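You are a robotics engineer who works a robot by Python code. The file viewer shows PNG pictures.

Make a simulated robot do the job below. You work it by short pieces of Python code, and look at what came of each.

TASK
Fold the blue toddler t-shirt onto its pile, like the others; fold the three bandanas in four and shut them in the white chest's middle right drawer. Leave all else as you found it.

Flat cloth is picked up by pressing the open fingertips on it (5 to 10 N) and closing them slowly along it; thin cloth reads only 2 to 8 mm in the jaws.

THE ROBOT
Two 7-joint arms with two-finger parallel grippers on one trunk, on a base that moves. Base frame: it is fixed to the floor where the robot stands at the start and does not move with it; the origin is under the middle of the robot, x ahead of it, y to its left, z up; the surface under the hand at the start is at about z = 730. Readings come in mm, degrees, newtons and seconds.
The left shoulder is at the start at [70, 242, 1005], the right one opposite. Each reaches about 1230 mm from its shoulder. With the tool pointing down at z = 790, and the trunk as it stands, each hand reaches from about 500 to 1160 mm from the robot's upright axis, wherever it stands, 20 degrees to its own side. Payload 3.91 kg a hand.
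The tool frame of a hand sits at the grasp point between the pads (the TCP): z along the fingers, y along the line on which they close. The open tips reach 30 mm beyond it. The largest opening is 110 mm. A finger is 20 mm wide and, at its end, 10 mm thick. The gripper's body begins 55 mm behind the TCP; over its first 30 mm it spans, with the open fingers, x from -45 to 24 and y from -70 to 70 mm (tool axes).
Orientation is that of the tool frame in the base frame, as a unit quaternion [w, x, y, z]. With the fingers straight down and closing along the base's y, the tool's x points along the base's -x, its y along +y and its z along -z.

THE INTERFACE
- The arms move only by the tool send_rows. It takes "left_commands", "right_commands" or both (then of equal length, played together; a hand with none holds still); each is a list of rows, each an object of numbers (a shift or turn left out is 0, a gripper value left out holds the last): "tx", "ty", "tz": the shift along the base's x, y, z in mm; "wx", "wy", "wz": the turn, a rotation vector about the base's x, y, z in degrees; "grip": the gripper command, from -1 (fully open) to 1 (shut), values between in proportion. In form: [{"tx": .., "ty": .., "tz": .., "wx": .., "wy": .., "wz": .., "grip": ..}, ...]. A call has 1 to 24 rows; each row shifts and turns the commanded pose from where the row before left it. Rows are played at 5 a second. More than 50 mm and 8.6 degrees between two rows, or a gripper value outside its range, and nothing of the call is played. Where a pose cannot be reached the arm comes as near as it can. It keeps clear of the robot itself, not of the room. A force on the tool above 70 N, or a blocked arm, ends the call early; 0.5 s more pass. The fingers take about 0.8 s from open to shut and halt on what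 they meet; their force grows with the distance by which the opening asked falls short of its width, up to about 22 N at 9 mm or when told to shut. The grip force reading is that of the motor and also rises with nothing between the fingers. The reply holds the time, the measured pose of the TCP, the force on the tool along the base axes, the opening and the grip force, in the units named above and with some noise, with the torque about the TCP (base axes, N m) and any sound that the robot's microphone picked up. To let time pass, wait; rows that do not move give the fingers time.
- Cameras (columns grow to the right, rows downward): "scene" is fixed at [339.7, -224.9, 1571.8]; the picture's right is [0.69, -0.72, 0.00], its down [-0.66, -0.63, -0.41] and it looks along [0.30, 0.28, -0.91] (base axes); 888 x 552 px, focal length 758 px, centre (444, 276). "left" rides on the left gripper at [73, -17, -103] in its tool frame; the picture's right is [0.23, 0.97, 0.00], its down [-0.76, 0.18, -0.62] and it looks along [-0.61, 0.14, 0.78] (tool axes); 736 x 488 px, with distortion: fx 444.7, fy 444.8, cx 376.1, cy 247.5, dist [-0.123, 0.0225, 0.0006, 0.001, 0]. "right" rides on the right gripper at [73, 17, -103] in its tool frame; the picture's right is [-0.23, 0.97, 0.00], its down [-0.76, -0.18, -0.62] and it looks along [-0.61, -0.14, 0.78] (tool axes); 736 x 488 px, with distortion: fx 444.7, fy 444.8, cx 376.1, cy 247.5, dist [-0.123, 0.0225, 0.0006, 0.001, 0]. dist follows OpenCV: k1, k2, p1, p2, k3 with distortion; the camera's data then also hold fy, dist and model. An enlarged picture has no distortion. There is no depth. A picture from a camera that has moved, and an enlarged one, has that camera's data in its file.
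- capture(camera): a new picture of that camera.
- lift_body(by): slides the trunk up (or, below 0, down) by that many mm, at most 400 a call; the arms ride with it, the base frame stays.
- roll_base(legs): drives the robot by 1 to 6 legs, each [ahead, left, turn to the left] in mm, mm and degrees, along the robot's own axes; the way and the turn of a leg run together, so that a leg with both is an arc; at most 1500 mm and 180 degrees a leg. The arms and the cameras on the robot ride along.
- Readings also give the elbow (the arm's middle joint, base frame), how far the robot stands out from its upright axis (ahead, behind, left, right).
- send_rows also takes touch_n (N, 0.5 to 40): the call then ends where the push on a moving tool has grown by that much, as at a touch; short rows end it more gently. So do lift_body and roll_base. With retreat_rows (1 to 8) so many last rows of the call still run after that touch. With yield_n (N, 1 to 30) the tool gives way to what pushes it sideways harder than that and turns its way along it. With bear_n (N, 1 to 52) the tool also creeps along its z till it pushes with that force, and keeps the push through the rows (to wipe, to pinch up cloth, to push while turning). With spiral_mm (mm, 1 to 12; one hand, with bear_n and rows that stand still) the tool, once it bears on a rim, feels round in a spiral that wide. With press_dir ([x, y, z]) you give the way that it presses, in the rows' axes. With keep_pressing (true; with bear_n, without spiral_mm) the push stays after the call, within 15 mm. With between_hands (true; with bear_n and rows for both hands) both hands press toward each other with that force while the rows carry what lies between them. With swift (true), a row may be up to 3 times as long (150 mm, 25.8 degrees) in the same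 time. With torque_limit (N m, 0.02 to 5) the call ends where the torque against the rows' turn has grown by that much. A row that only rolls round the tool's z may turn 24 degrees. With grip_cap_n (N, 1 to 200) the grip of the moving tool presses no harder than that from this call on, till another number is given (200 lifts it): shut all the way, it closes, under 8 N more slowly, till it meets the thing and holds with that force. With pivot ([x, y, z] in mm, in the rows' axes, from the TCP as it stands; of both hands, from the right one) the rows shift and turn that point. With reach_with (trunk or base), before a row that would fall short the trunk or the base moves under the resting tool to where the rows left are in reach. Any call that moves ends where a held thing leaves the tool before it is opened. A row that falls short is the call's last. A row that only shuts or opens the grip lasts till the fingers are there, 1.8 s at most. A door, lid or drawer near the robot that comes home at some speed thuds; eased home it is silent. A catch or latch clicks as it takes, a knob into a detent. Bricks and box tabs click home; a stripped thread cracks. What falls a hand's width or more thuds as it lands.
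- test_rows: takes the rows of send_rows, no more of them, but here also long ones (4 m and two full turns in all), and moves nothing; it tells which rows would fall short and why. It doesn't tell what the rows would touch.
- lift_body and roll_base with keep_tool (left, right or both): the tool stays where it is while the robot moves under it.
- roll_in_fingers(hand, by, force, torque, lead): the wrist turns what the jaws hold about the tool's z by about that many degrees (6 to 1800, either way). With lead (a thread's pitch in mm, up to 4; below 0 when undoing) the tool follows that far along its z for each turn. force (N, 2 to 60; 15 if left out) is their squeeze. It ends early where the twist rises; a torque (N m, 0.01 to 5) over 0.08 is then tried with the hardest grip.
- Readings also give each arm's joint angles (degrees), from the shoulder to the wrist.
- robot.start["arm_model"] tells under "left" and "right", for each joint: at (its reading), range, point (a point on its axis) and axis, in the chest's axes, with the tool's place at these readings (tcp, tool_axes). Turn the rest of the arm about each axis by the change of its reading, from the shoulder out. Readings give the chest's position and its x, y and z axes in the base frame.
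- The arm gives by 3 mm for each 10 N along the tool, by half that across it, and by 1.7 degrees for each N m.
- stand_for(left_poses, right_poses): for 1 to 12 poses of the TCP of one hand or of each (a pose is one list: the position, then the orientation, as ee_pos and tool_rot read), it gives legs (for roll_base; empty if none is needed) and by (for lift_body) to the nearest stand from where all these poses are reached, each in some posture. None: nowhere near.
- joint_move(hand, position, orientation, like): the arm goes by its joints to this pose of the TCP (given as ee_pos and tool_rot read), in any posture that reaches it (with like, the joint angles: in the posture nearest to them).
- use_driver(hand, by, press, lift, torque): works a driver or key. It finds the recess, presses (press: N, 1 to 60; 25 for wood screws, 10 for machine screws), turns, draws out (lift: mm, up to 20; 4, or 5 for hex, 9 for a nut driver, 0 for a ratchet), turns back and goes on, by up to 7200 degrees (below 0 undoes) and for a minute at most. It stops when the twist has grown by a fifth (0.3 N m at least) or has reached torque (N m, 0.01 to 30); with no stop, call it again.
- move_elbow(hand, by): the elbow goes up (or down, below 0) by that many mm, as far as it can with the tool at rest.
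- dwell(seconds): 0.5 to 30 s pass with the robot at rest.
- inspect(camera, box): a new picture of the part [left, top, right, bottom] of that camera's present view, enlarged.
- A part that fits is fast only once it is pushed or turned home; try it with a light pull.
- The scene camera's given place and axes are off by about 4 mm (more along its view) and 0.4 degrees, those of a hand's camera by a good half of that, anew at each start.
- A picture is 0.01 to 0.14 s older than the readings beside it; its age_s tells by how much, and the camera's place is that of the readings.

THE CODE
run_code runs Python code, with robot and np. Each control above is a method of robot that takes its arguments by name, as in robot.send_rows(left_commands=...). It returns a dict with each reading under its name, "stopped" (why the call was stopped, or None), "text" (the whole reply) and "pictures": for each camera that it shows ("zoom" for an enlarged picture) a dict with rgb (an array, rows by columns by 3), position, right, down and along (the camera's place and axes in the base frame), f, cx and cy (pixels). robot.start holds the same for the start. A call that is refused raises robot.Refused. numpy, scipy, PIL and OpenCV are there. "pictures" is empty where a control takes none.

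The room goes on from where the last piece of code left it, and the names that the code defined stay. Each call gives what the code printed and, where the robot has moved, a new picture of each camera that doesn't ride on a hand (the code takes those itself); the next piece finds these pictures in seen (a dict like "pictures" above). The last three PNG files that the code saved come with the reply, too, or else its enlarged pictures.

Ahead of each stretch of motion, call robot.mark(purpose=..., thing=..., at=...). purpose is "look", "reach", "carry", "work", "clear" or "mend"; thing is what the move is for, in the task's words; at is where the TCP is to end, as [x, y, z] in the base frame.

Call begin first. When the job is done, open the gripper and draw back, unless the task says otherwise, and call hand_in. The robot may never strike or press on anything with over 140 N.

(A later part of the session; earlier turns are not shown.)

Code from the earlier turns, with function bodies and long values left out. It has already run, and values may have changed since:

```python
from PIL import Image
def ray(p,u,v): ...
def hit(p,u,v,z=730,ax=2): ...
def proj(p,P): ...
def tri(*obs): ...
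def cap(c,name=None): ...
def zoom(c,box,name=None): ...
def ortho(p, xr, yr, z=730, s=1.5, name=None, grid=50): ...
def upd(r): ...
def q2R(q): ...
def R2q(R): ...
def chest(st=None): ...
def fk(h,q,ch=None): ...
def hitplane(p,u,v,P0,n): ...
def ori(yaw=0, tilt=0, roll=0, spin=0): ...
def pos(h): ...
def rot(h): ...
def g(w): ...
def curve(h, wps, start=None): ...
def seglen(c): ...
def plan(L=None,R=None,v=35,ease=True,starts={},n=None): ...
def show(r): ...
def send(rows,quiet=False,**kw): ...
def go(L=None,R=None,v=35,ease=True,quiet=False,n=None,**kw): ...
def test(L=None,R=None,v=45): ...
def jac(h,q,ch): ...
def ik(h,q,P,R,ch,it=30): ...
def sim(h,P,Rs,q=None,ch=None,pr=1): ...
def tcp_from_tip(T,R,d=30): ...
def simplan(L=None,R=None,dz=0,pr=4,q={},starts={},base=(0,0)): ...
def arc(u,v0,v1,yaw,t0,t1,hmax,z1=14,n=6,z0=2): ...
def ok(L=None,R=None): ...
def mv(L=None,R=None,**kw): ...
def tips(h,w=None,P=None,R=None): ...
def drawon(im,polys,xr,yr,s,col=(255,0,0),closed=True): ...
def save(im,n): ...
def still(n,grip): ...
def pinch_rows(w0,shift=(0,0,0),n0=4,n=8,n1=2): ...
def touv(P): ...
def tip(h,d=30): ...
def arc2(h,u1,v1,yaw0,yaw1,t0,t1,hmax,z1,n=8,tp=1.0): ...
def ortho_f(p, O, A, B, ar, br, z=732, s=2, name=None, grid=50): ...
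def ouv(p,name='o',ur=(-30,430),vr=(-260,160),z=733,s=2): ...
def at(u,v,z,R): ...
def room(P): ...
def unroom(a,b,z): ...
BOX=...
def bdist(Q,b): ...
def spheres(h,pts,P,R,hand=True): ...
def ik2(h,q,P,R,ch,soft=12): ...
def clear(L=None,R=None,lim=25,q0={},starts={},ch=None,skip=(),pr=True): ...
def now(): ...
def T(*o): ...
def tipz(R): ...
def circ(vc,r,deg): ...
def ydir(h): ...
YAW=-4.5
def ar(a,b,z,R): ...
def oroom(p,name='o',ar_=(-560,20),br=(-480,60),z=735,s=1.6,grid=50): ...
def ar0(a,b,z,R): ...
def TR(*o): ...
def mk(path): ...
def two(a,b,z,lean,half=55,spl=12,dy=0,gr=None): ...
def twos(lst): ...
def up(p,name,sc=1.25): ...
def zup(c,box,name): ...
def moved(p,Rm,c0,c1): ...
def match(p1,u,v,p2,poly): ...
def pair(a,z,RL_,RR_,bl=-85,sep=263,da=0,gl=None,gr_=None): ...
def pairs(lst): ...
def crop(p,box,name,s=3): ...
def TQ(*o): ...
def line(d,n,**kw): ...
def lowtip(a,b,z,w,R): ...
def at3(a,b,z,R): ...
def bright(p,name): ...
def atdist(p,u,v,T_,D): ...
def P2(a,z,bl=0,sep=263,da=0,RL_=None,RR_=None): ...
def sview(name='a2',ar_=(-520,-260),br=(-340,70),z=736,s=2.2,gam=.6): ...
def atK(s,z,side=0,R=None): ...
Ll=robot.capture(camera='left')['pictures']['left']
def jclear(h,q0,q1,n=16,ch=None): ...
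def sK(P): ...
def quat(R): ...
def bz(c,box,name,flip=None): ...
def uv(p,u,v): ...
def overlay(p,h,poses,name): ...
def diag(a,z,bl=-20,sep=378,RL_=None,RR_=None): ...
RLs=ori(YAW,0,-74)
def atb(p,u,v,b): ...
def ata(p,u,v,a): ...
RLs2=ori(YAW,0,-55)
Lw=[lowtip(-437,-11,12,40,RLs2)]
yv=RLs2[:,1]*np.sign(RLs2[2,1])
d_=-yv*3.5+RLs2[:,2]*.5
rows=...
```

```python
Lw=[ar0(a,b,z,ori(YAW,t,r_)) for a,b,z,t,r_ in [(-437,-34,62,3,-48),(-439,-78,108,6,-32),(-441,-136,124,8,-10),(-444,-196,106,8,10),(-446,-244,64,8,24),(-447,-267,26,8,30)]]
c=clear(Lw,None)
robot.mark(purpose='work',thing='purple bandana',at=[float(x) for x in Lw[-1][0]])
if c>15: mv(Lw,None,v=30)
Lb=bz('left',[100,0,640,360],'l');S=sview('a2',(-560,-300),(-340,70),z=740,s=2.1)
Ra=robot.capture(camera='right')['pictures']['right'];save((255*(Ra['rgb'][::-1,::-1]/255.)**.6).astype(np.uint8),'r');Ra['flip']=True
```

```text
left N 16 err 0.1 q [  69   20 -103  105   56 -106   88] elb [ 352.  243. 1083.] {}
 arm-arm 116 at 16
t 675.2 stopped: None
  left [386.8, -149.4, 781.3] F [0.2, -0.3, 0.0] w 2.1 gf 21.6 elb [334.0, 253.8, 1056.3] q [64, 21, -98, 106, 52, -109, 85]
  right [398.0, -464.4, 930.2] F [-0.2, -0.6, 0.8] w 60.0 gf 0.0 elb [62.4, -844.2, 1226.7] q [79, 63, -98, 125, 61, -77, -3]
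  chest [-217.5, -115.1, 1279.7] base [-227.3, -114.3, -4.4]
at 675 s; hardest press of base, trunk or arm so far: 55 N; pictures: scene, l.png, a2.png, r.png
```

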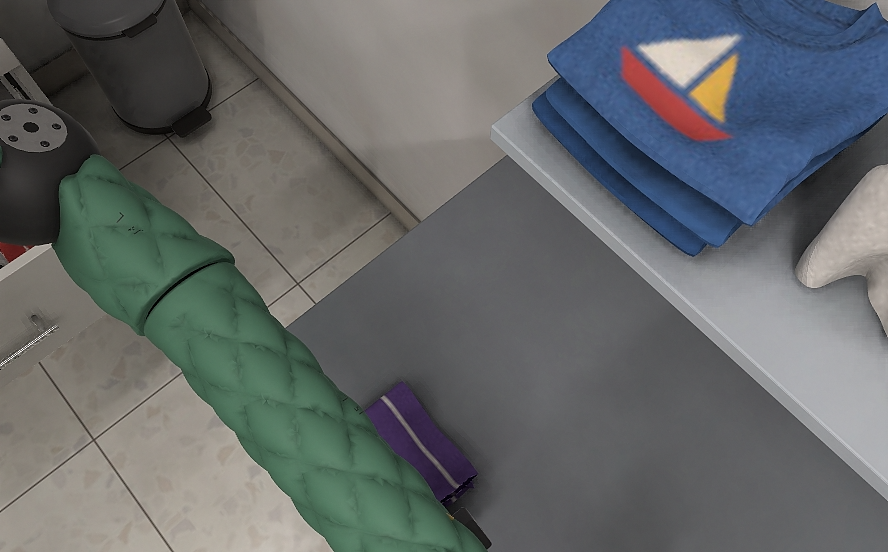

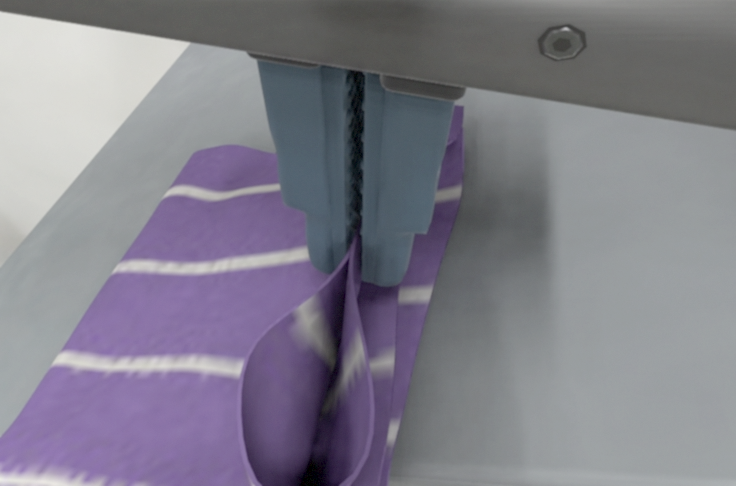

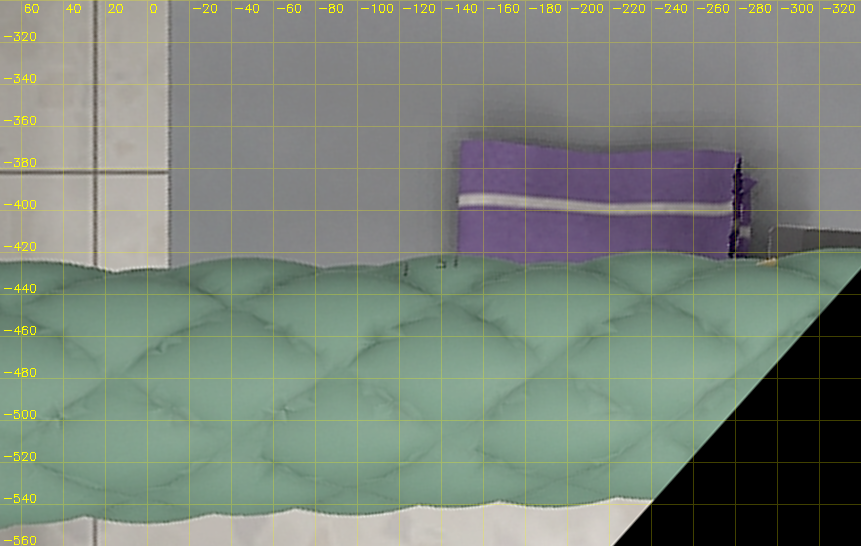

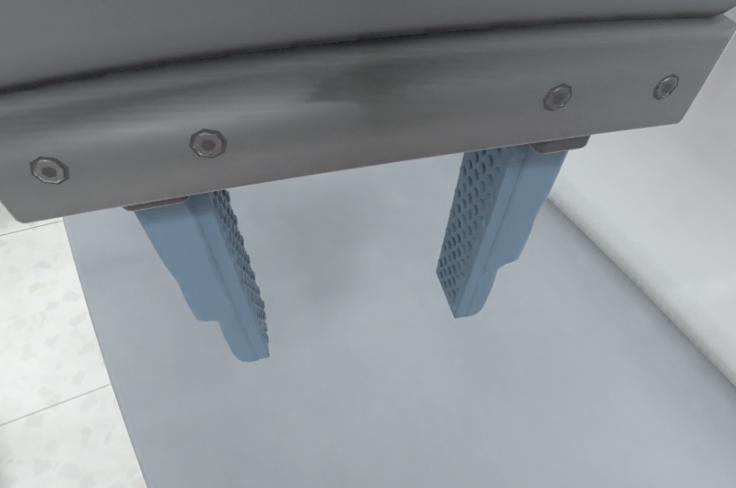

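```python
R_=ori(YAW,8,30);RLg=ori(YAW-90,0,70)
Lw=[ar0(-447,-280,27,R_)+(g(22),),ar0(-447,-298,32,R_)+(g(22),),ar0(-455,-306,68,ori(YAW-8,8,27))+(g(26),),ar0(-520,-262,85,ori(YAW-50,14,42))+(g(45),),ar0(-548,-225,45,ori(YAW-82,4,63))+(g(56),),lowtip(-538,-215,-20,56,RLg)]
c=clear(Lw,None);print(c,ok(Lw,None))
```

```text
left N 19 err 0.0 q [  69   26 -136  124  -21 -105   37] elb [ 328.  308. 1074.] {}
 arm-arm 86 at 2
62 True
at 675 s; hardest press of base, trunk or arm so far: 55 N; pictures: scene
```

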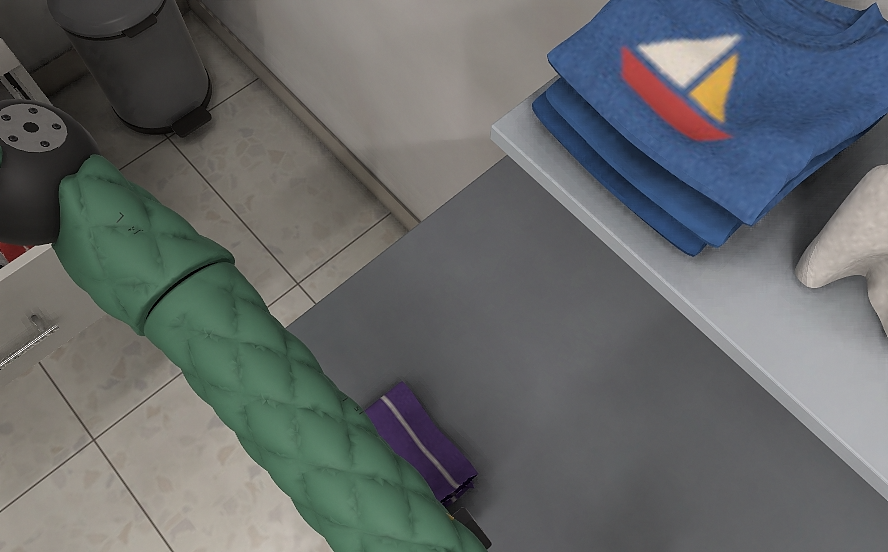

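```python
robot.mark(purpose='reach',thing='purple bandana',at=[float(x) for x in Lw[-1][0]])
send({'left_commands':[dict(grip=g(20))]},quiet=True)
mv(Lw[:2],None,v=18,quiet=True,ease=False);mv(Lw[2:],None)
Lb=bz('left',[100,0,640,360],'l');S=sview('a2',(-560,-300),(-340,-60),z=742,s=2.6)
```

```text
t 682.7 stopped: None
  left [287.6, -72.8, 747.1] F [-1.1, 0.0, -0.6] w 55.5 gf 0.0 elb [366.9, 235.6, 1123.7] q [76, 18, -146, 124, -12, -109, 49]
  right [396.7, -465.1, 929.4] F [0.0, 0.2, -0.4] w 60.0 gf 0.0 elb [61.5, -842.9, 1226.7] q [79, 63, -98, 125, 61, -77, -3]
  chest [-216.0, -115.0, 1279.9] base [-227.3, -114.3, -4.4]
at 683 s; hardest press of base, trunk or arm so far: 55 N; pictures: scene, l.png, a2.png
```

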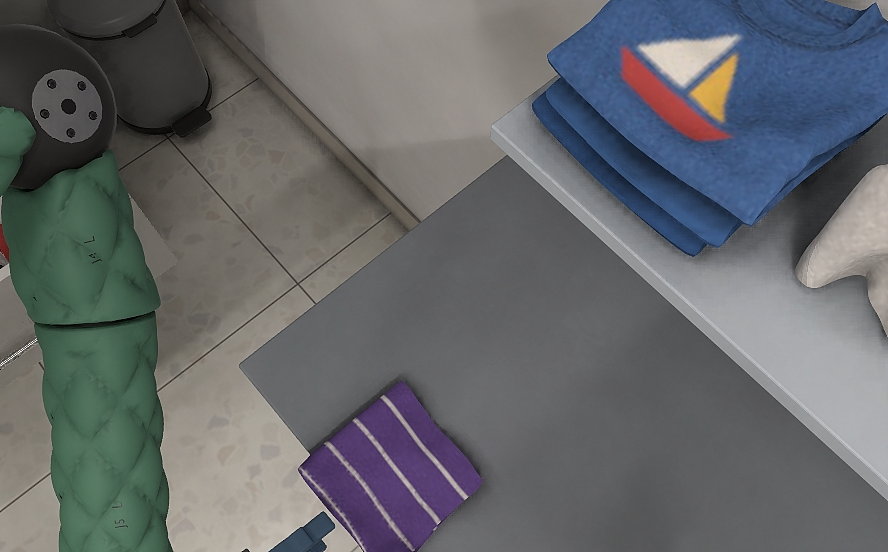

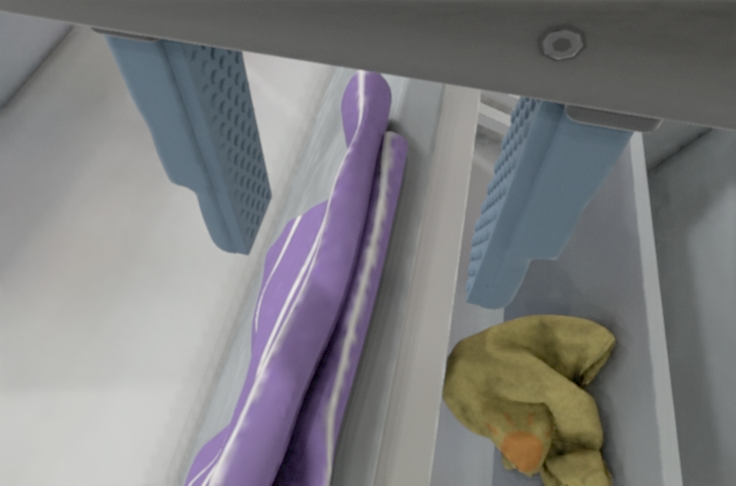

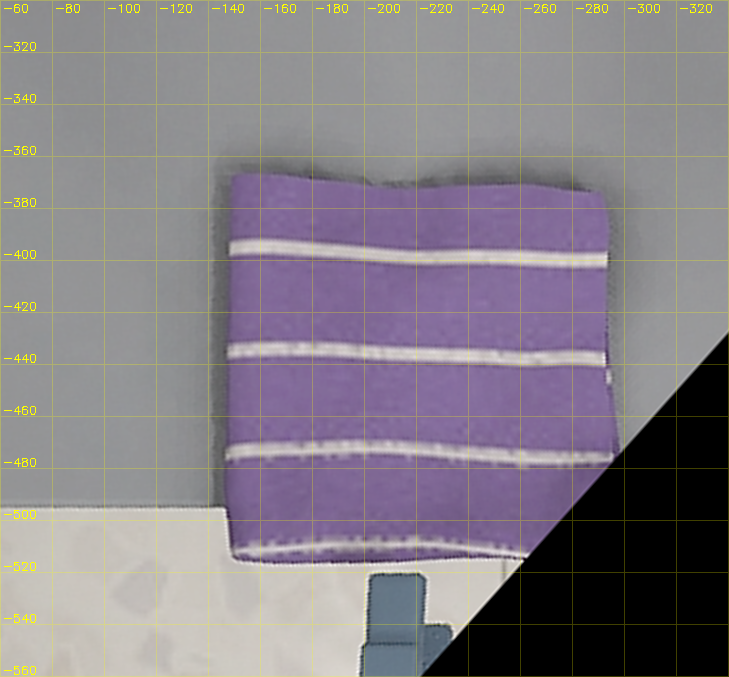

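```python
Lc=dict(Ll);Lc['rgb']=(255*(Ll['rgb']/255.)**.6).astype(np.uint8)
oroom(Lc,'d',(-1020,-480),(400,840),z=382,s=1.8,grid=20)
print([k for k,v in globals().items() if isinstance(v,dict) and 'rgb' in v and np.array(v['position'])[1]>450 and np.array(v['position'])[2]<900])
```

```text
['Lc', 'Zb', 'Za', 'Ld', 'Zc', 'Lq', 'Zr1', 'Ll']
at 683 s; hardest press of base, trunk or arm so far: 55 N; pictures: d.png
```

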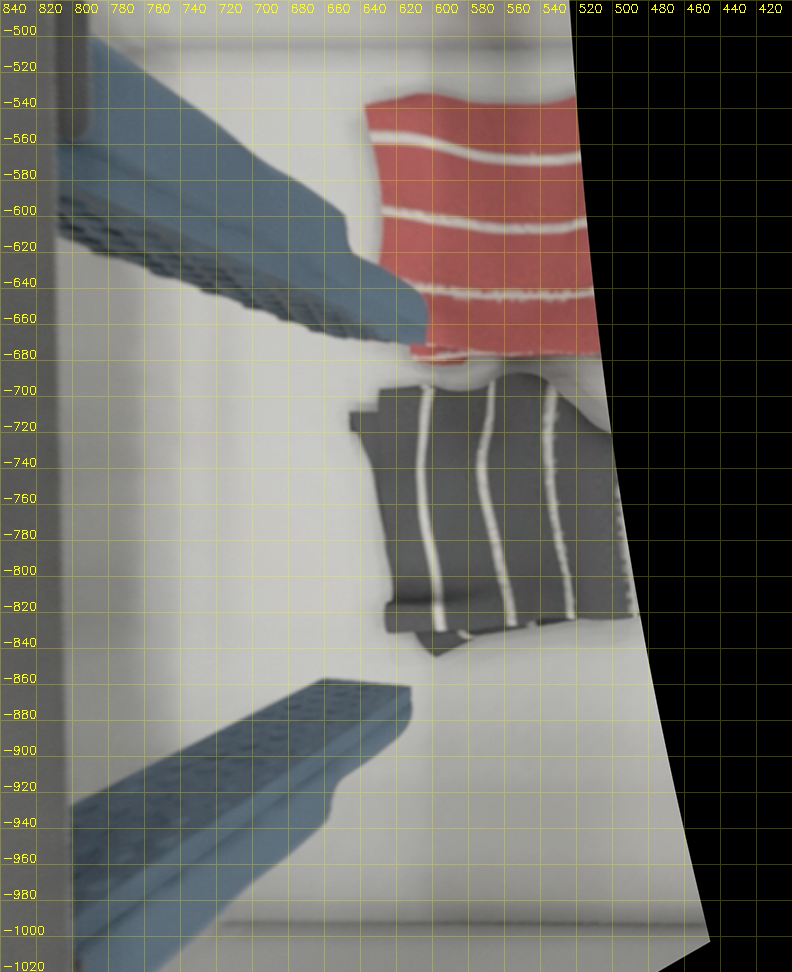

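```python
ims=[]
for k in ['Za','Zb','Zc','Ld','Lq','Zr1']:
    v=globals()[k];im=Image.fromarray((255*(v['rgb'][::-1,::-1]/255.)**.6).astype(np.uint8));im.thumbnail((736,488));ims.append(im);print(k,room(np.array(v['position'])).round(),np.round(v['along'],2))
for j in range(2):
    sheet=Image.new('RGB',(736,488*3))
    for i in range(3): sheet.paste(ims[j*3+i],(0,488*i))
    sheet.save('m%d.png'%j)
```

```text
Za [[-784.  450.  736.]] [ 0.1  0.6 -0.8]
Zb [[-784.  450.  736.]] [ 0.1  0.6 -0.8]
Zc [[-784.  450.  736.]] [ 0.1  0.6 -0.8]
Ld [[-784.  450.  736.]] [ 0.1  0.6 -0.8]
Lq [[-784.  450.  736.]] [ 0.1  0.6 -0.8]
Zr1 [[-871.  504.  542.]] [ 0.4  0.6 -0.7]
at 683 s; hardest press of base, trunk or arm so far: 55 N; pictures: m0.png, m1.png
```

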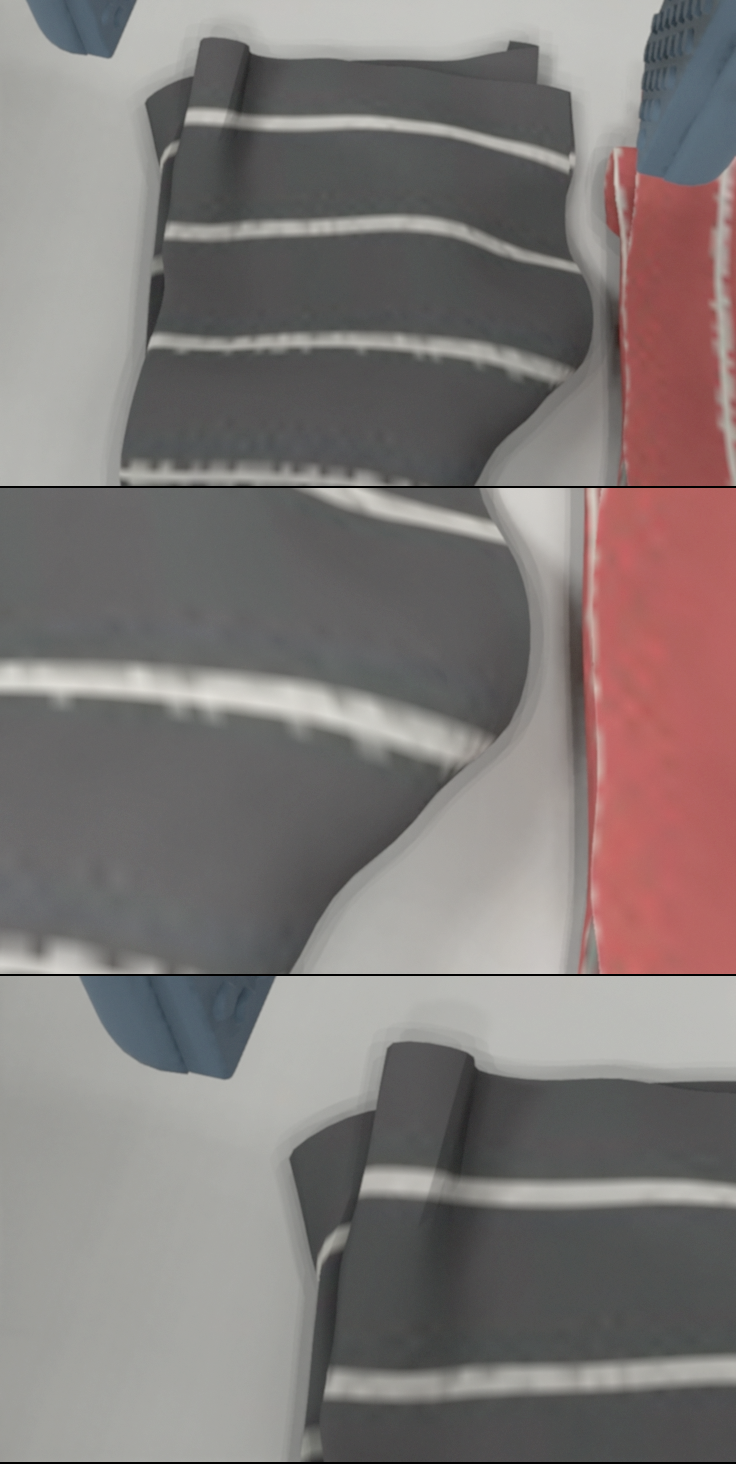

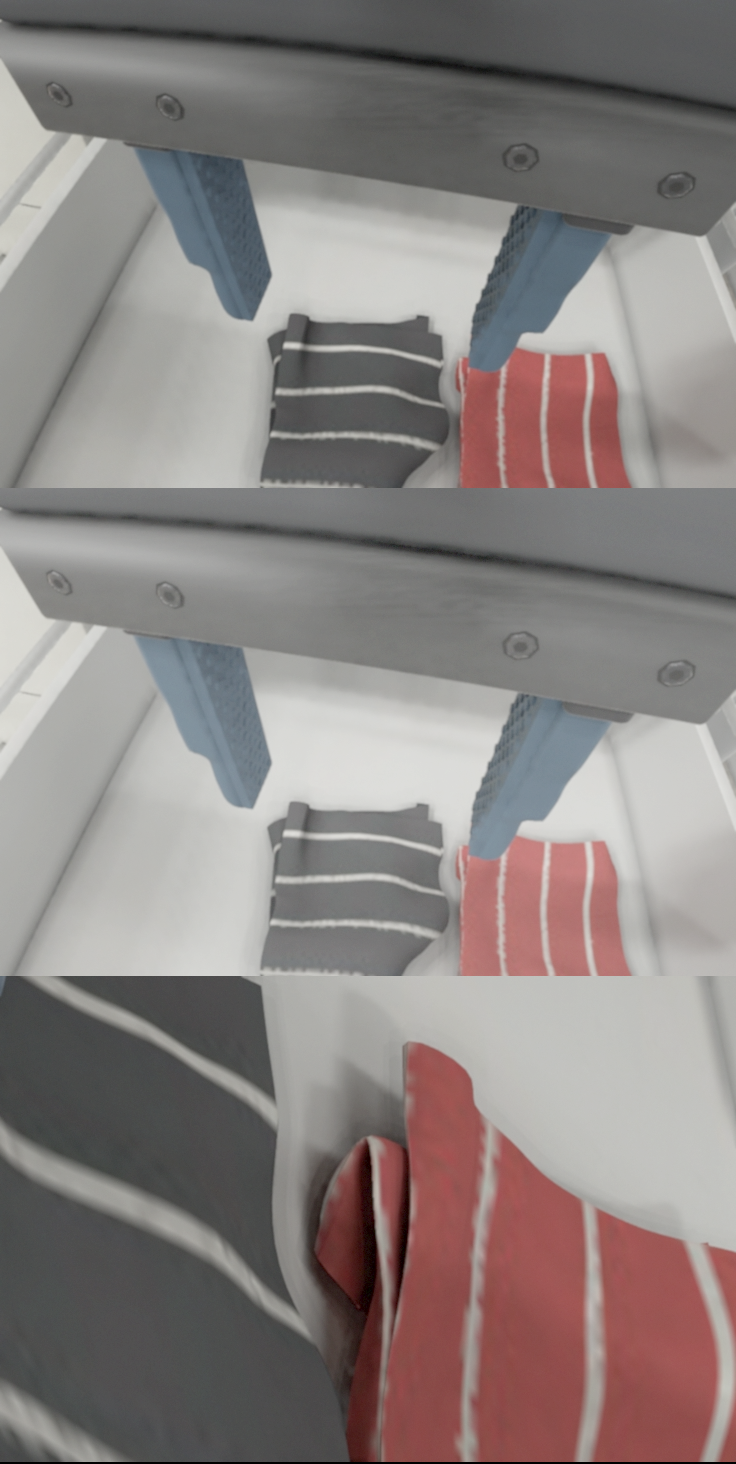

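```python
Lw=[lowtip(-515,-215,-20,56,RLg),lowtip(-499,-215,-14,56,RLg),lowtip(-497.5,-215,-8,56,RLg)]
robot.mark(purpose='reach',thing='purple bandana',at=[float(x) for x in Lw[-1][0]])
r=mv(Lw,None,v=14,touch_n=8)
Lb=bz('left',[100,0,640,360],'l')
print([room(np.array(t)).round(1).tolist() for t in tips('left')])
```

```text
t 685.0 stopped: None
  left [327.4, -75.1, 759.6] F [0.2, 0.5, 0.8] w 55.5 gf 0.1 elb [351.6, 297.7, 1116.3] q [74, 25, -138, 123, -16, -102, 41]
  right [396.4, -465.1, 929.3] F [-0.1, 0.4, -0.7] w 60.0 gf 0.1 elb [60.8, -844.4, 1224.9] q [79, 63, -98, 125, 61, -77, -3]
  chest [-217.5, -114.1, 1278.1] base [-227.3, -114.3, -4.4]
[[[-498.7, -224.4, 723.3], [-498.7, -204.4, 723.3], [-502.1, -204.4, 713.9], [-502.1, -224.4, 713.9]], [[-479.7, -224.3, 775.4], [-479.7, -204.3, 775.4], [-476.3, -204.3, 784.8], [-476.3, -224.3, 784.8]]]
at 685 s; hardest press of base, trunk or arm so far: 55 N; pictures: scene, l.png
```

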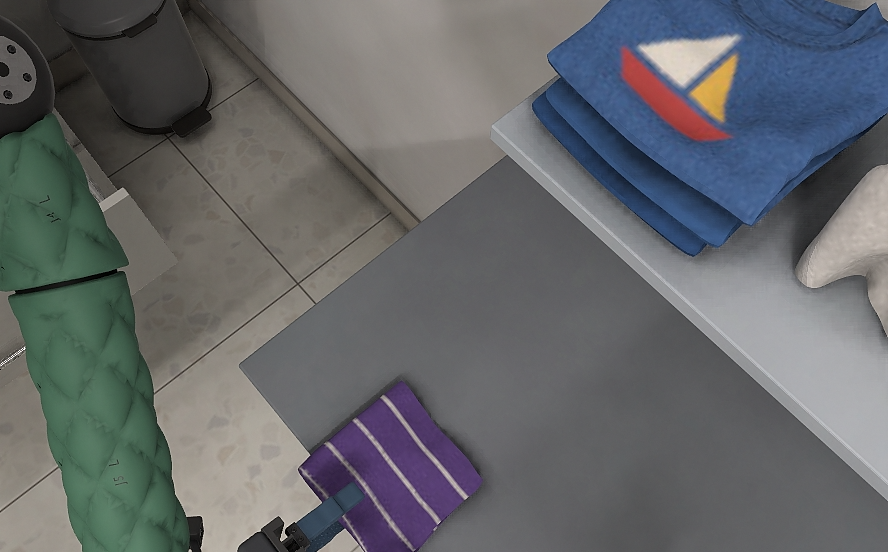

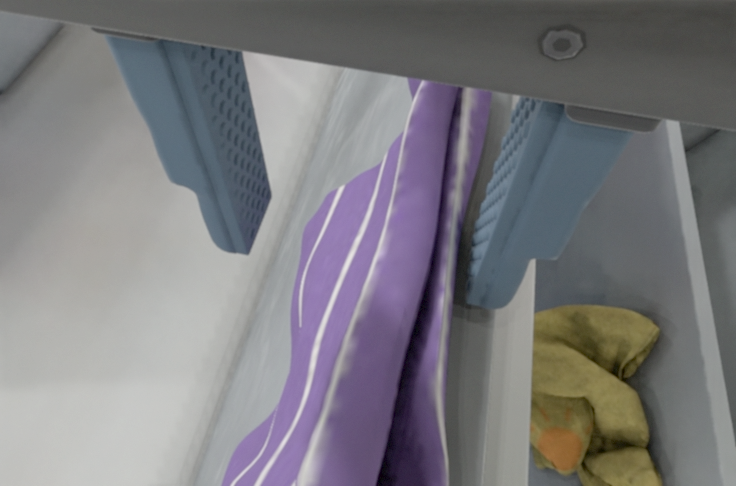

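```python
r=send({'left_commands':[dict(tz=4,grip=g(52)),dict(tz=1,grip=g(36)),dict(tz=-1,grip=g(20)),dict(tz=-1,grip=g(5)),dict(tz=0.3,grip=1),dict(tz=0.3,grip=1)]})
Lb=bz('left',[100,0,640,360],'l');print(room(tip('left')).round(1))
Lw=[at3(-497,-212,800,ori(YAW-90,0,60)),at3(-500,-185,890,ori(YAW-97,0,32)),at3(-590,90,885,ori(YAW-122,0,2)),at3(-800,450,800,ori(YAW-160,0,-20)),at3(-905,610,660,ori(YAW-178,0,-34)),at3(-914,660,560,ori(YAW-180,0,-40))]
print(clear(Lw,None),ok(Lw,None))
```

```text
t 687.2 stopped: None
  left [329.2, -74.7, 763.0] F [-0.2, 0.1, -0.1] w 2.6 gf 22.1 elb [310.2, 347.1, 1072.1] q [67, 31, -129, 123, -22, -99, 32]
  right [396.5, -465.1, 929.6] F [0.4, 0.8, -0.1] w 60.0 gf 0.0 elb [60.8, -844.4, 1224.9] q [79, 63, -98, 125, 61, -77, -3]
  chest [-217.0, -114.2, 1280.8] base [-227.3, -114.3, -4.4]
[[-487.4 -213.7  752.7]]
left N 38 err 0.1 q [  51   88 -135   89    9  -41 -100] elb [ -77.  661. 1230.] {'chest': (56, 'body', 38), 'thandle': (56, 'body', 37)}
 arm-arm 308 at 4
56 True
at 687 s; hardest press of base, trunk or arm so far: 55 N; pictures: scene, l.png
```

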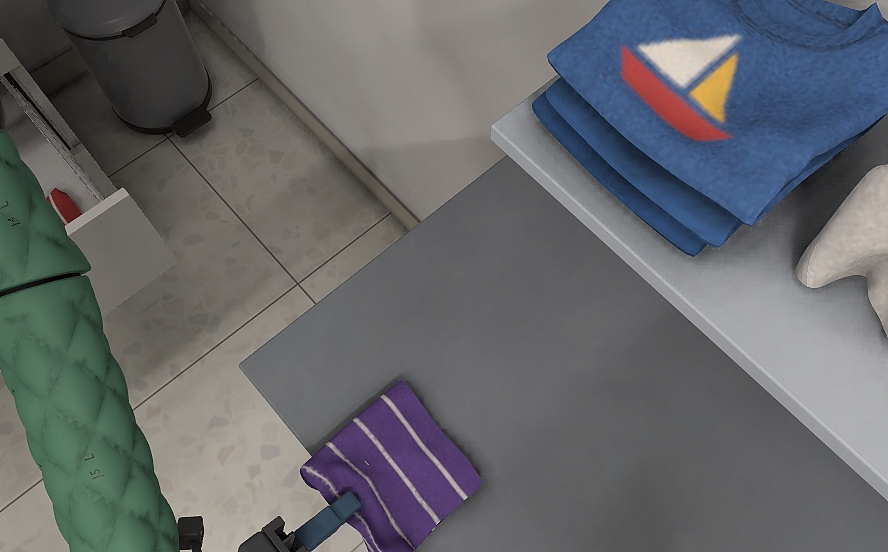

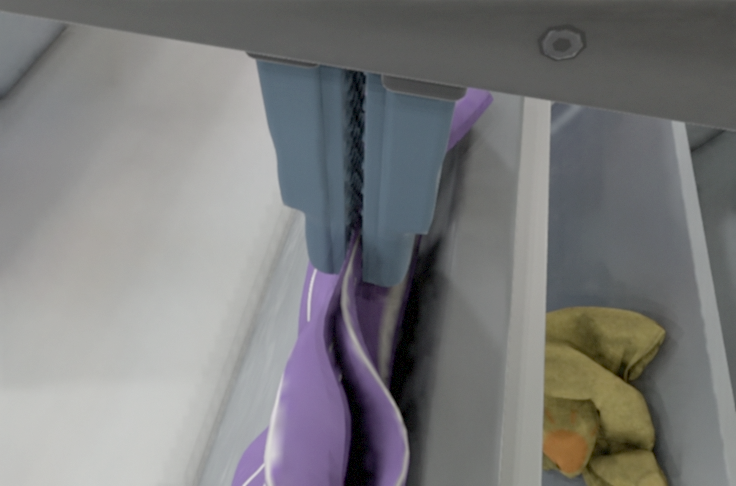

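```python
H_=YAW-180
Lw=[at3(-497,-212,800,ori(YAW-90,0,60)),at3(-500,-185,890,ori(YAW-97,0,32)),at3(-590,90,885,ori(YAW-122,0,2)),at3(-800,450,800,ori(YAW-160,0,-20)),at3(-905,615,660,ori(YAW-178,0,-34)),at3(-914,672,545,ori(H_,0,-40))]
Ly=[at3(-914,680,505,ori(H_,0,-40)),at3(-914,660,490,ori(H_,0,-38)),at3(-914,620,478,ori(H_,0,-33)),at3(-914,585,450,ori(H_,0,-27)),at3(-914,562,408,ori(H_,0,-22))]
Lo=[at3(-914,535,415,ori(H_,0,-12))+(g(22),),at3(-914,522,470,ori(H_,0,-5))+(g(22),),at3(-900,520,640,ori(H_,0,0))+(g(22),)]
print(clear(Lw+Ly,None),ok(Lw+Ly,None));print(clear(Lw+Ly+Lo,None))
```

```text
left N 44 err 0.1 q [  39   72 -133   78    5  -24  -82] elb [  -2.  623. 1117.] {'chest': (36, 'body', 39), 'dfront': (21, 'fore2', 44), 'dside2': (39, 'body', 42), 'thandle': (52, 'cam', 38)}
 arm-arm 308 at 4
21 True
left N 52 err 0.3 q [ -44  108  -48  102   81    3 -160] elb [  13.  639. 1363.] {'chest': (36, 'body', 39), 'dfront': (23, 'fore2', 43), 'dside2': (39, 'body', 46), 'thandle': (52, 'cam', 38)}
 arm-arm 308 at 4
23
at 687 s; hardest press of base, trunk or arm so far: 55 N; pictures: scene
```

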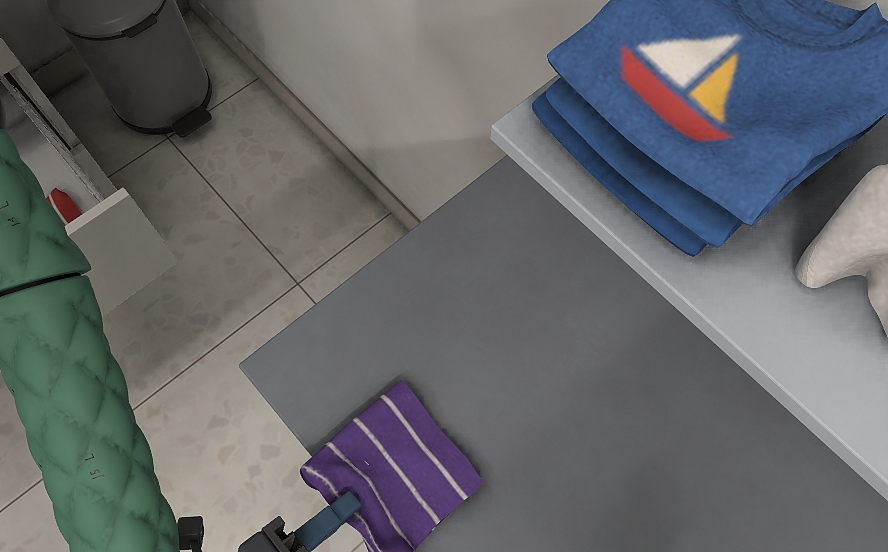

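```python
robot.mark(purpose='carry',thing='purple bandana',at=[float(x) for x in Ly[-1][0]])
mv(Lw,None,v=38)
La=robot.capture(camera='left')['pictures']['left'];save((255*(La['rgb'][::-1,::-1]/255.)**.6).astype(np.uint8),'l');La['flip']=True
Ra=robot.capture(camera='right')['pictures']['right'];Ra['flip']=True
print(room(tip('left')).round(1))
```

```text
t 696.1 stopped: None
  left [-1.7, 815.9, 565.5] F [0.1, -0.5, -0.1] w 2.6 gf 22.0 elb [-73.2, 658.2, 1211.4] q [39, 86, -123, 86, 9, -40, -100]
  right [397.4, -463.6, 929.7] F [0.9, 0.9, -0.6] w 60.0 gf 0.0 elb [58.3, -842.5, 1219.8] q [79, 63, -97, 124, 61, -77, -4]
  chest [-220.1, -108.3, 1278.7] base [-227.3, -114.3, -4.4]
[[-915.4  667.3  542.5]]
at 697 s; hardest press of base, trunk or arm so far: 55 N; pictures: scene, l.png
```

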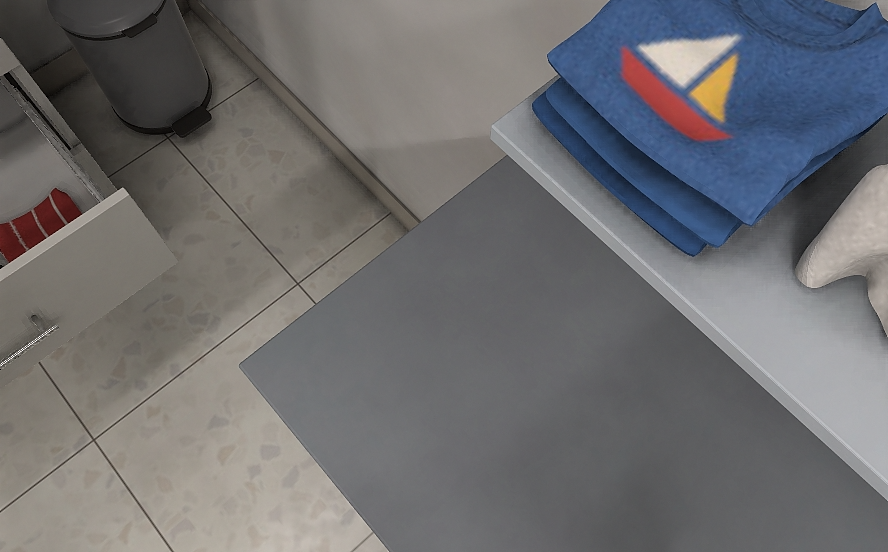

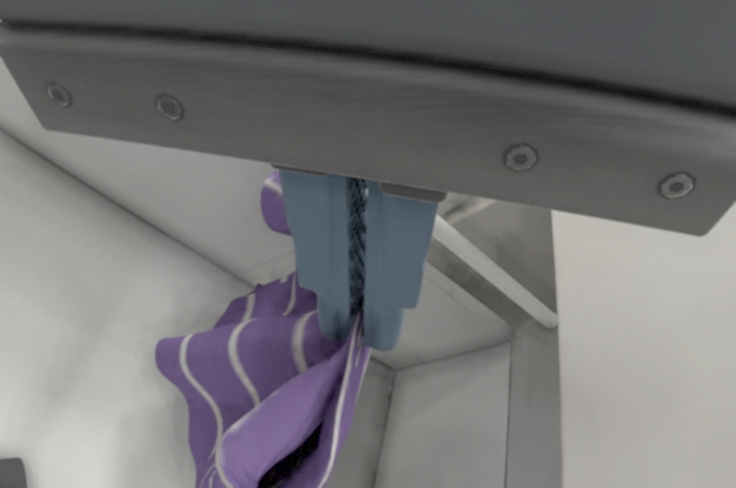

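```python
Lz=bz('left',[300,0,640,330],'l')
for nm,u,v in [('bulge',157,352),('b2',213,328),('far1',235,296),('far2',258,283),('far3',295,272),('near',190,430),('near2',196,485),('top far',265,205),('top near',225,455)]:
    print(nm,[room(hit(*uv(La,u,v),z)).ravel()[:2].round() for z in (410,425,450,500,530)])
for u,v in [(5,131),(130,207),(250,282)]: print('wall/floor',room(hit(*uv(La,u,v),375)).round())
```

```text
bulge [array([-913.,  637.]), array([-908.,  635.]), array([-901.,  630.]), array([-887.,  622.]), array([-879.,  617.])]
b2 [array([-939.,  659.]), array([-933.,  655.]), array([-923.,  649.]), array([-904.,  636.]), array([-892.,  628.])]
far1 [array([-964.,  663.]), array([-956.,  659.]), array([-944.,  652.]), array([-919.,  638.]), array([-905.,  630.])]
far2 [array([-980.,  674.]), array([-971.,  669.]), array([-957.,  661.]), array([-929.,  645.]), array([-913.,  635.])]
far3 [array([-1002.,   695.]), array([-992.,  689.]), array([-976.,  678.]), array([-943.,  658.]), array([-924.,  646.])]
near [array([-884.,  671.]), array([-881.,  666.]), array([-877.,  658.]), array([-869.,  643.]), array([-864.,  634.])]
near2 [array([-860.,  685.]), array([-859.,  679.]), array([-857.,  670.]), array([-854.,  652.]), array([-852.,  641.])]
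top far [array([-1035.,   656.]), array([-1023.,   652.]), array([-1004.,   646.]), array([-964.,  634.]), array([-941.,  626.])]
top near [array([-879.,  694.]), array([-876.,  688.]), array([-873.,  678.]), array([-866.,  658.]), array([-861.,  646.])]
wall/floor [[-996.  498.  375.]]
wall/floor [[-998.  584.  375.]]
wall/floor [[-996.  679.  375.]]
at 698 s; hardest press of base, trunk or arm so far: 55 N; pictures: l.png
```

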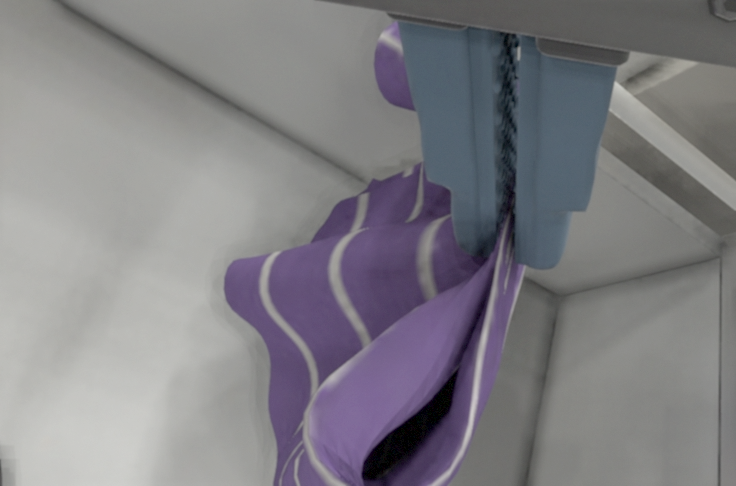

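```python
BOX['chest']=([-1630,712,590],[-440,1250,830]);BOX['chestL']=([-1630,712,0],[-1000,1250,590]);BOX['chestR']=([-502,712,0],[-440,1250,590]);BOX['dback']=([-1000,820,340],[-502,1250,590])
A_=-910
Ly=[at3(A_,b,z,ori(H_,0,r_)) for b,z,r_ in [(700,528,-54),(722,500,-63),(692,484,-58),(646,477,-45),(606,458,-33),(582,430,-26),(572,405,-23)]]
print(clear(Ly,None),ok(Ly,None))
```

```text
left N 12 err 0.1 q [  33   74 -124   78    9  -25  -90] elb [ -22.  633. 1113.] {'chest': (34, 'body', 4), 'dfront': (25, 'fore2', 12), 'dside2': (43, 'body', 12), 'thandle': (57, 'cam', 0)}
 arm-arm 325 at 0
25 True
at 698 s; hardest press of base, trunk or arm so far: 55 N; pictures: scene
```

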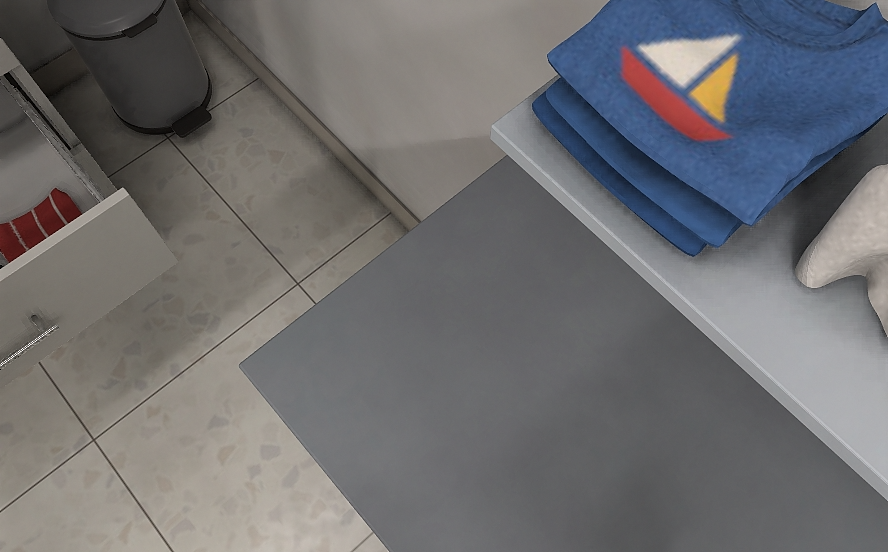

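```python
robot.mark(purpose='carry',thing='purple bandana',at=[float(x) for x in Ly[-1][0]])
mv(Ly,None,v=28)
La=robot.capture(camera='left')['pictures']['left'];save((255*(La['rgb'][::-1,::-1]/255.)**.6).astype(np.uint8),'l');La['flip']=True
print(room(tip('left')).round(1))
```

```text
t 701.1 stopped: None
  left [-3.2, 730.7, 433.9] F [0.0, -0.5, 0.7] w 2.6 gf 21.4 elb [-28.9, 627.1, 1110.2] q [30, 74, -120, 77, 9, -24, -91]
  right [397.4, -463.6, 929.6] F [0.3, -0.5, 0.5] w 60.0 gf 0.1 elb [58.3, -842.5, 1219.8] q [79, 63, -97, 124, 61, -77, -4]
  chest [-220.0, -108.7, 1278.7] base [-227.3, -114.3, -4.4]
[[-910.2  574.7  406.3]]
at 701 s; hardest press of base, trunk or arm so far: 55 N; pictures: scene, l.png
```

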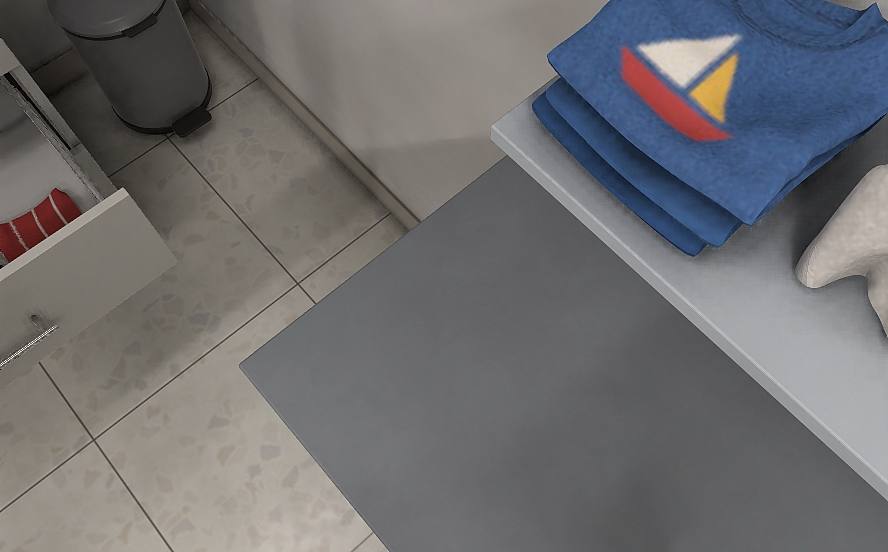

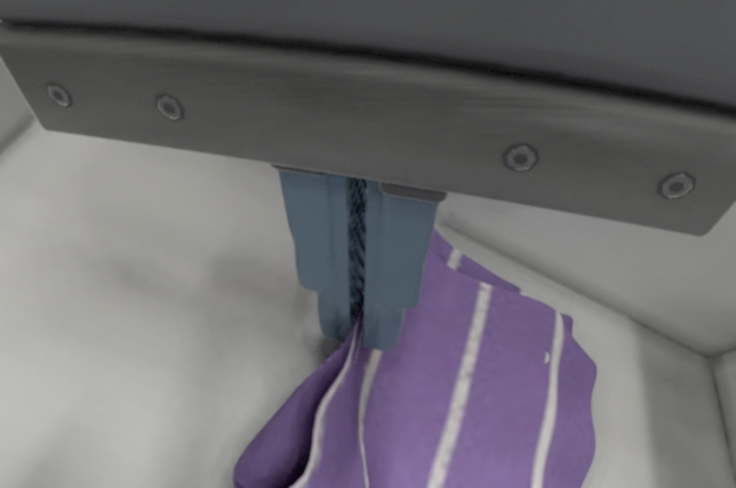

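```python
Lz=bz('left',[100,60,340,270],'l')
Lc=dict(La);Lc['rgb']=(255*(La['rgb']/255.)**.6).astype(np.uint8)
oroom(Lc,'d',(-1020,-800),(500,760),z=384,s=3,grid=20)
```

```text
at 701 s; hardest press of base, trunk or arm so far: 55 N; pictures: l.png, d.png
```

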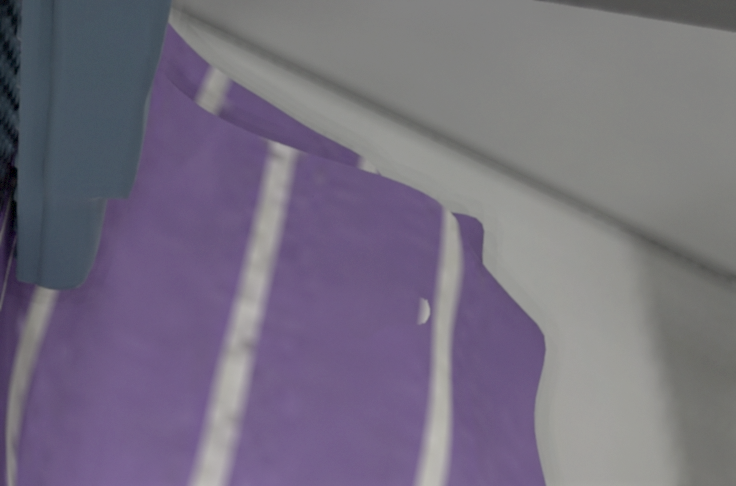

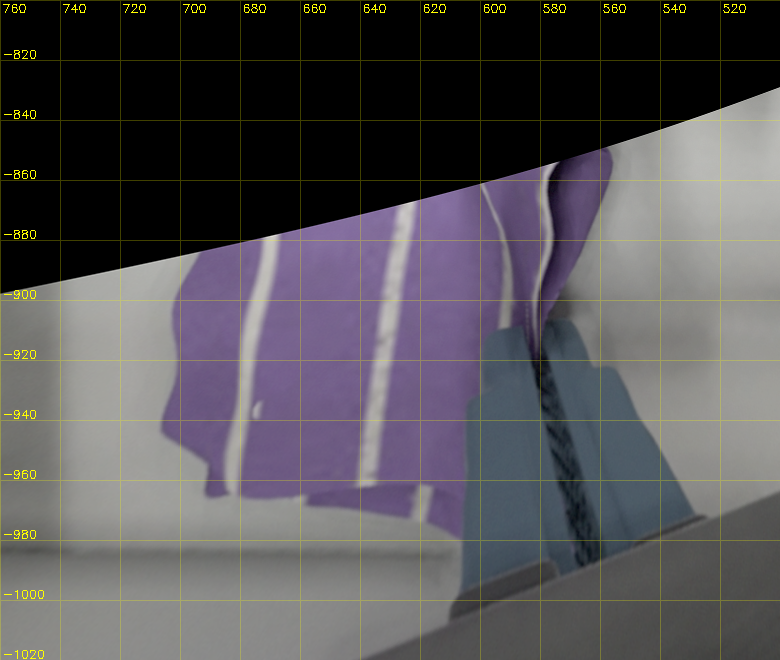

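```python
Ly=[at3(A_,542,403,ori(H_,0,-13))]
c=clear(Ly,None)
robot.mark(purpose='carry',thing='purple bandana',at=[float(x) for x in Ly[-1][0]])
if c>15: mv(Ly,None,v=20)
La=robot.capture(camera='left')['pictures']['left'];save((255*(La['rgb'][::-1,::-1]/255.)**.6).astype(np.uint8),'l');La['flip']=True
Lc=dict(La);Lc['rgb']=(255*(La['rgb']/255.)**.6).astype(np.uint8)
oroom(Lc,'d',(-1020,-800),(480,740),z=384,s=3,grid=20)
```

```text
left N 3 err 0.0 q [  32   75 -122   78   12  -15  -94] elb [ -31.  638. 1122.] {'dfront': (29, 'fore2', 0), 'dside2': (43, 'body', 2)}
 arm-arm 325 at 3
t 702.5 stopped: None
  left [-2.4, 703.5, 432.7] F [-0.2, -0.3, -0.1] w 2.6 gf 21.8 elb [-27.5, 633.3, 1122.0] q [32, 75, -121, 78, 12, -14, -94]
  right [397.4, -463.6, 929.5] F [0.0, 0.3, 0.2] w 60.0 gf 0.1 elb [57.7, -846.1, 1221.5] q [79, 63, -97, 124, 61, -77, -4]
  chest [-220.0, -108.8, 1278.7] base [-227.3, -114.3, -4.4]
at 703 s; hardest press of base, trunk or arm so far: 55 N; pictures: scene, l.png, d.png
```

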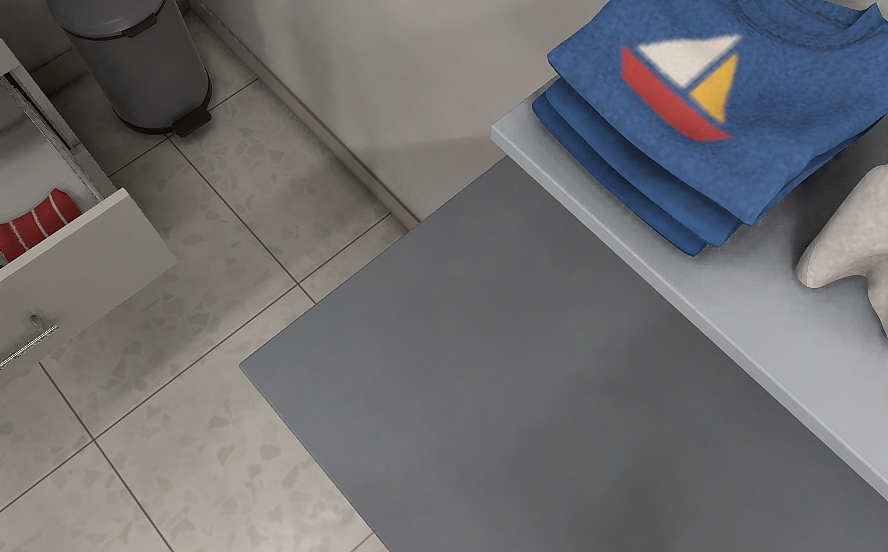

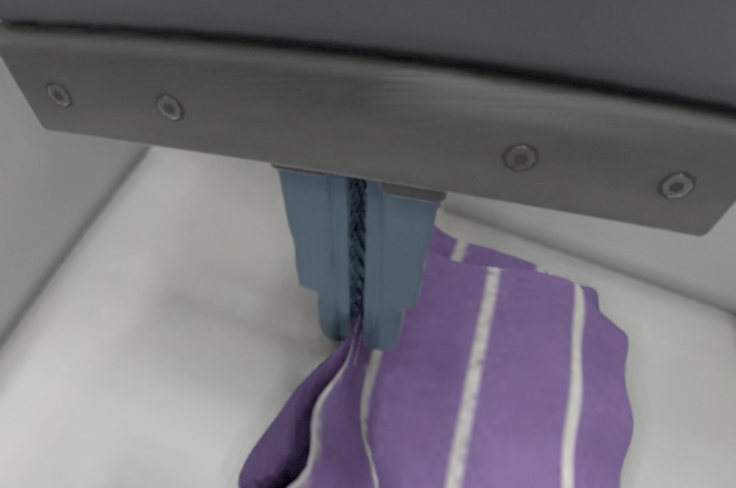

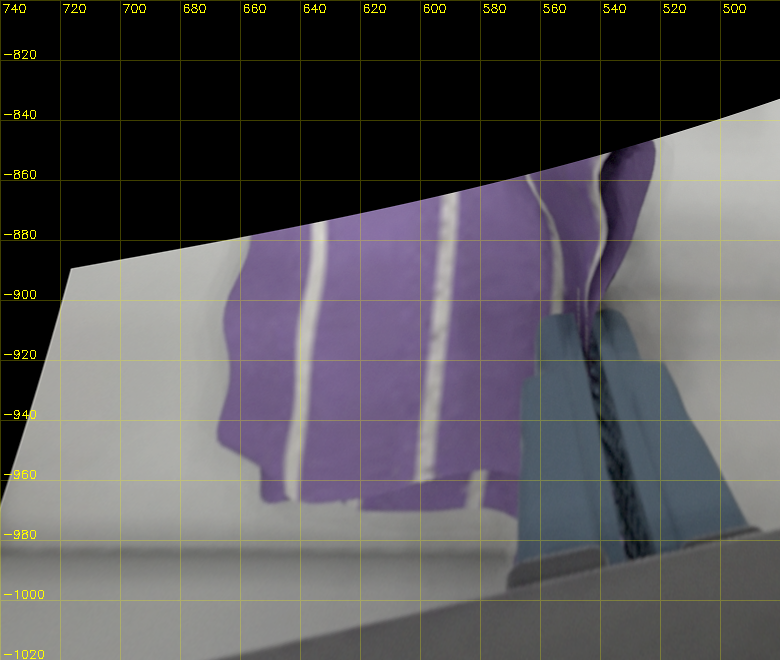

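```python
Lo=[at3(-910,533,424,ori(H_,0,-12))+(g(22),),at3(-908,535,495,ori(H_,0,-18))+(g(24),),at3(-860,545,640,ori(H_,-4,-28))+(g(45),),at3(-760,520,700,ori(H_,-8,-30))+(g(60),)]
RLh2=ori(H_,0,-72)
def hpose(b,w=32): return (unroom(-749,b,461.5)-RLh2[:,2]*12,RLh2,g(w))
Lh=[at3(-750,380,670,ori(H_,-4,-48))+(g(45),),at3(-749,318,560,ori(H_,0,-64))+(g(36),),hpose(308,34)]
print(clear(Lo,None),ok(Lo,None));print(clear(Lo+Lh,None),ok(Lo+Lh,None))
sk=('dfront','dhandle','dside','dside2','dfloor','dback')
print(clear(Lo+Lh+[hpose(353),hpose(678)],None,skip=sk),ok(Lo+Lh+[hpose(353),hpose(678)],None))
```

```text
left N 12 err 0.0 q [  50  101 -109  114   24  -49 -126] elb [-161.  671. 1310.] {'dfront': (23, 'body', 3), 'dside2': (43, 'body', 1)}
 arm-arm 325 at 12
23 True
left N 23 err 0.1 q [  41   49 -125   87   26 -102  -90] elb [121. 497. 976.] {'dfront': (23, 'body', 3), 'dside2': (43, 'body', 1)}
 arm-arm 325 at 12
23 True
left N 34 err 0.1 q [  37   58 -126   57   21  -66  -98] elb [  63.  558. 1016.] {}
 arm-arm 325 at 12
89 True
at 703 s; hardest press of base, trunk or arm so far: 55 N; pictures: scene
```

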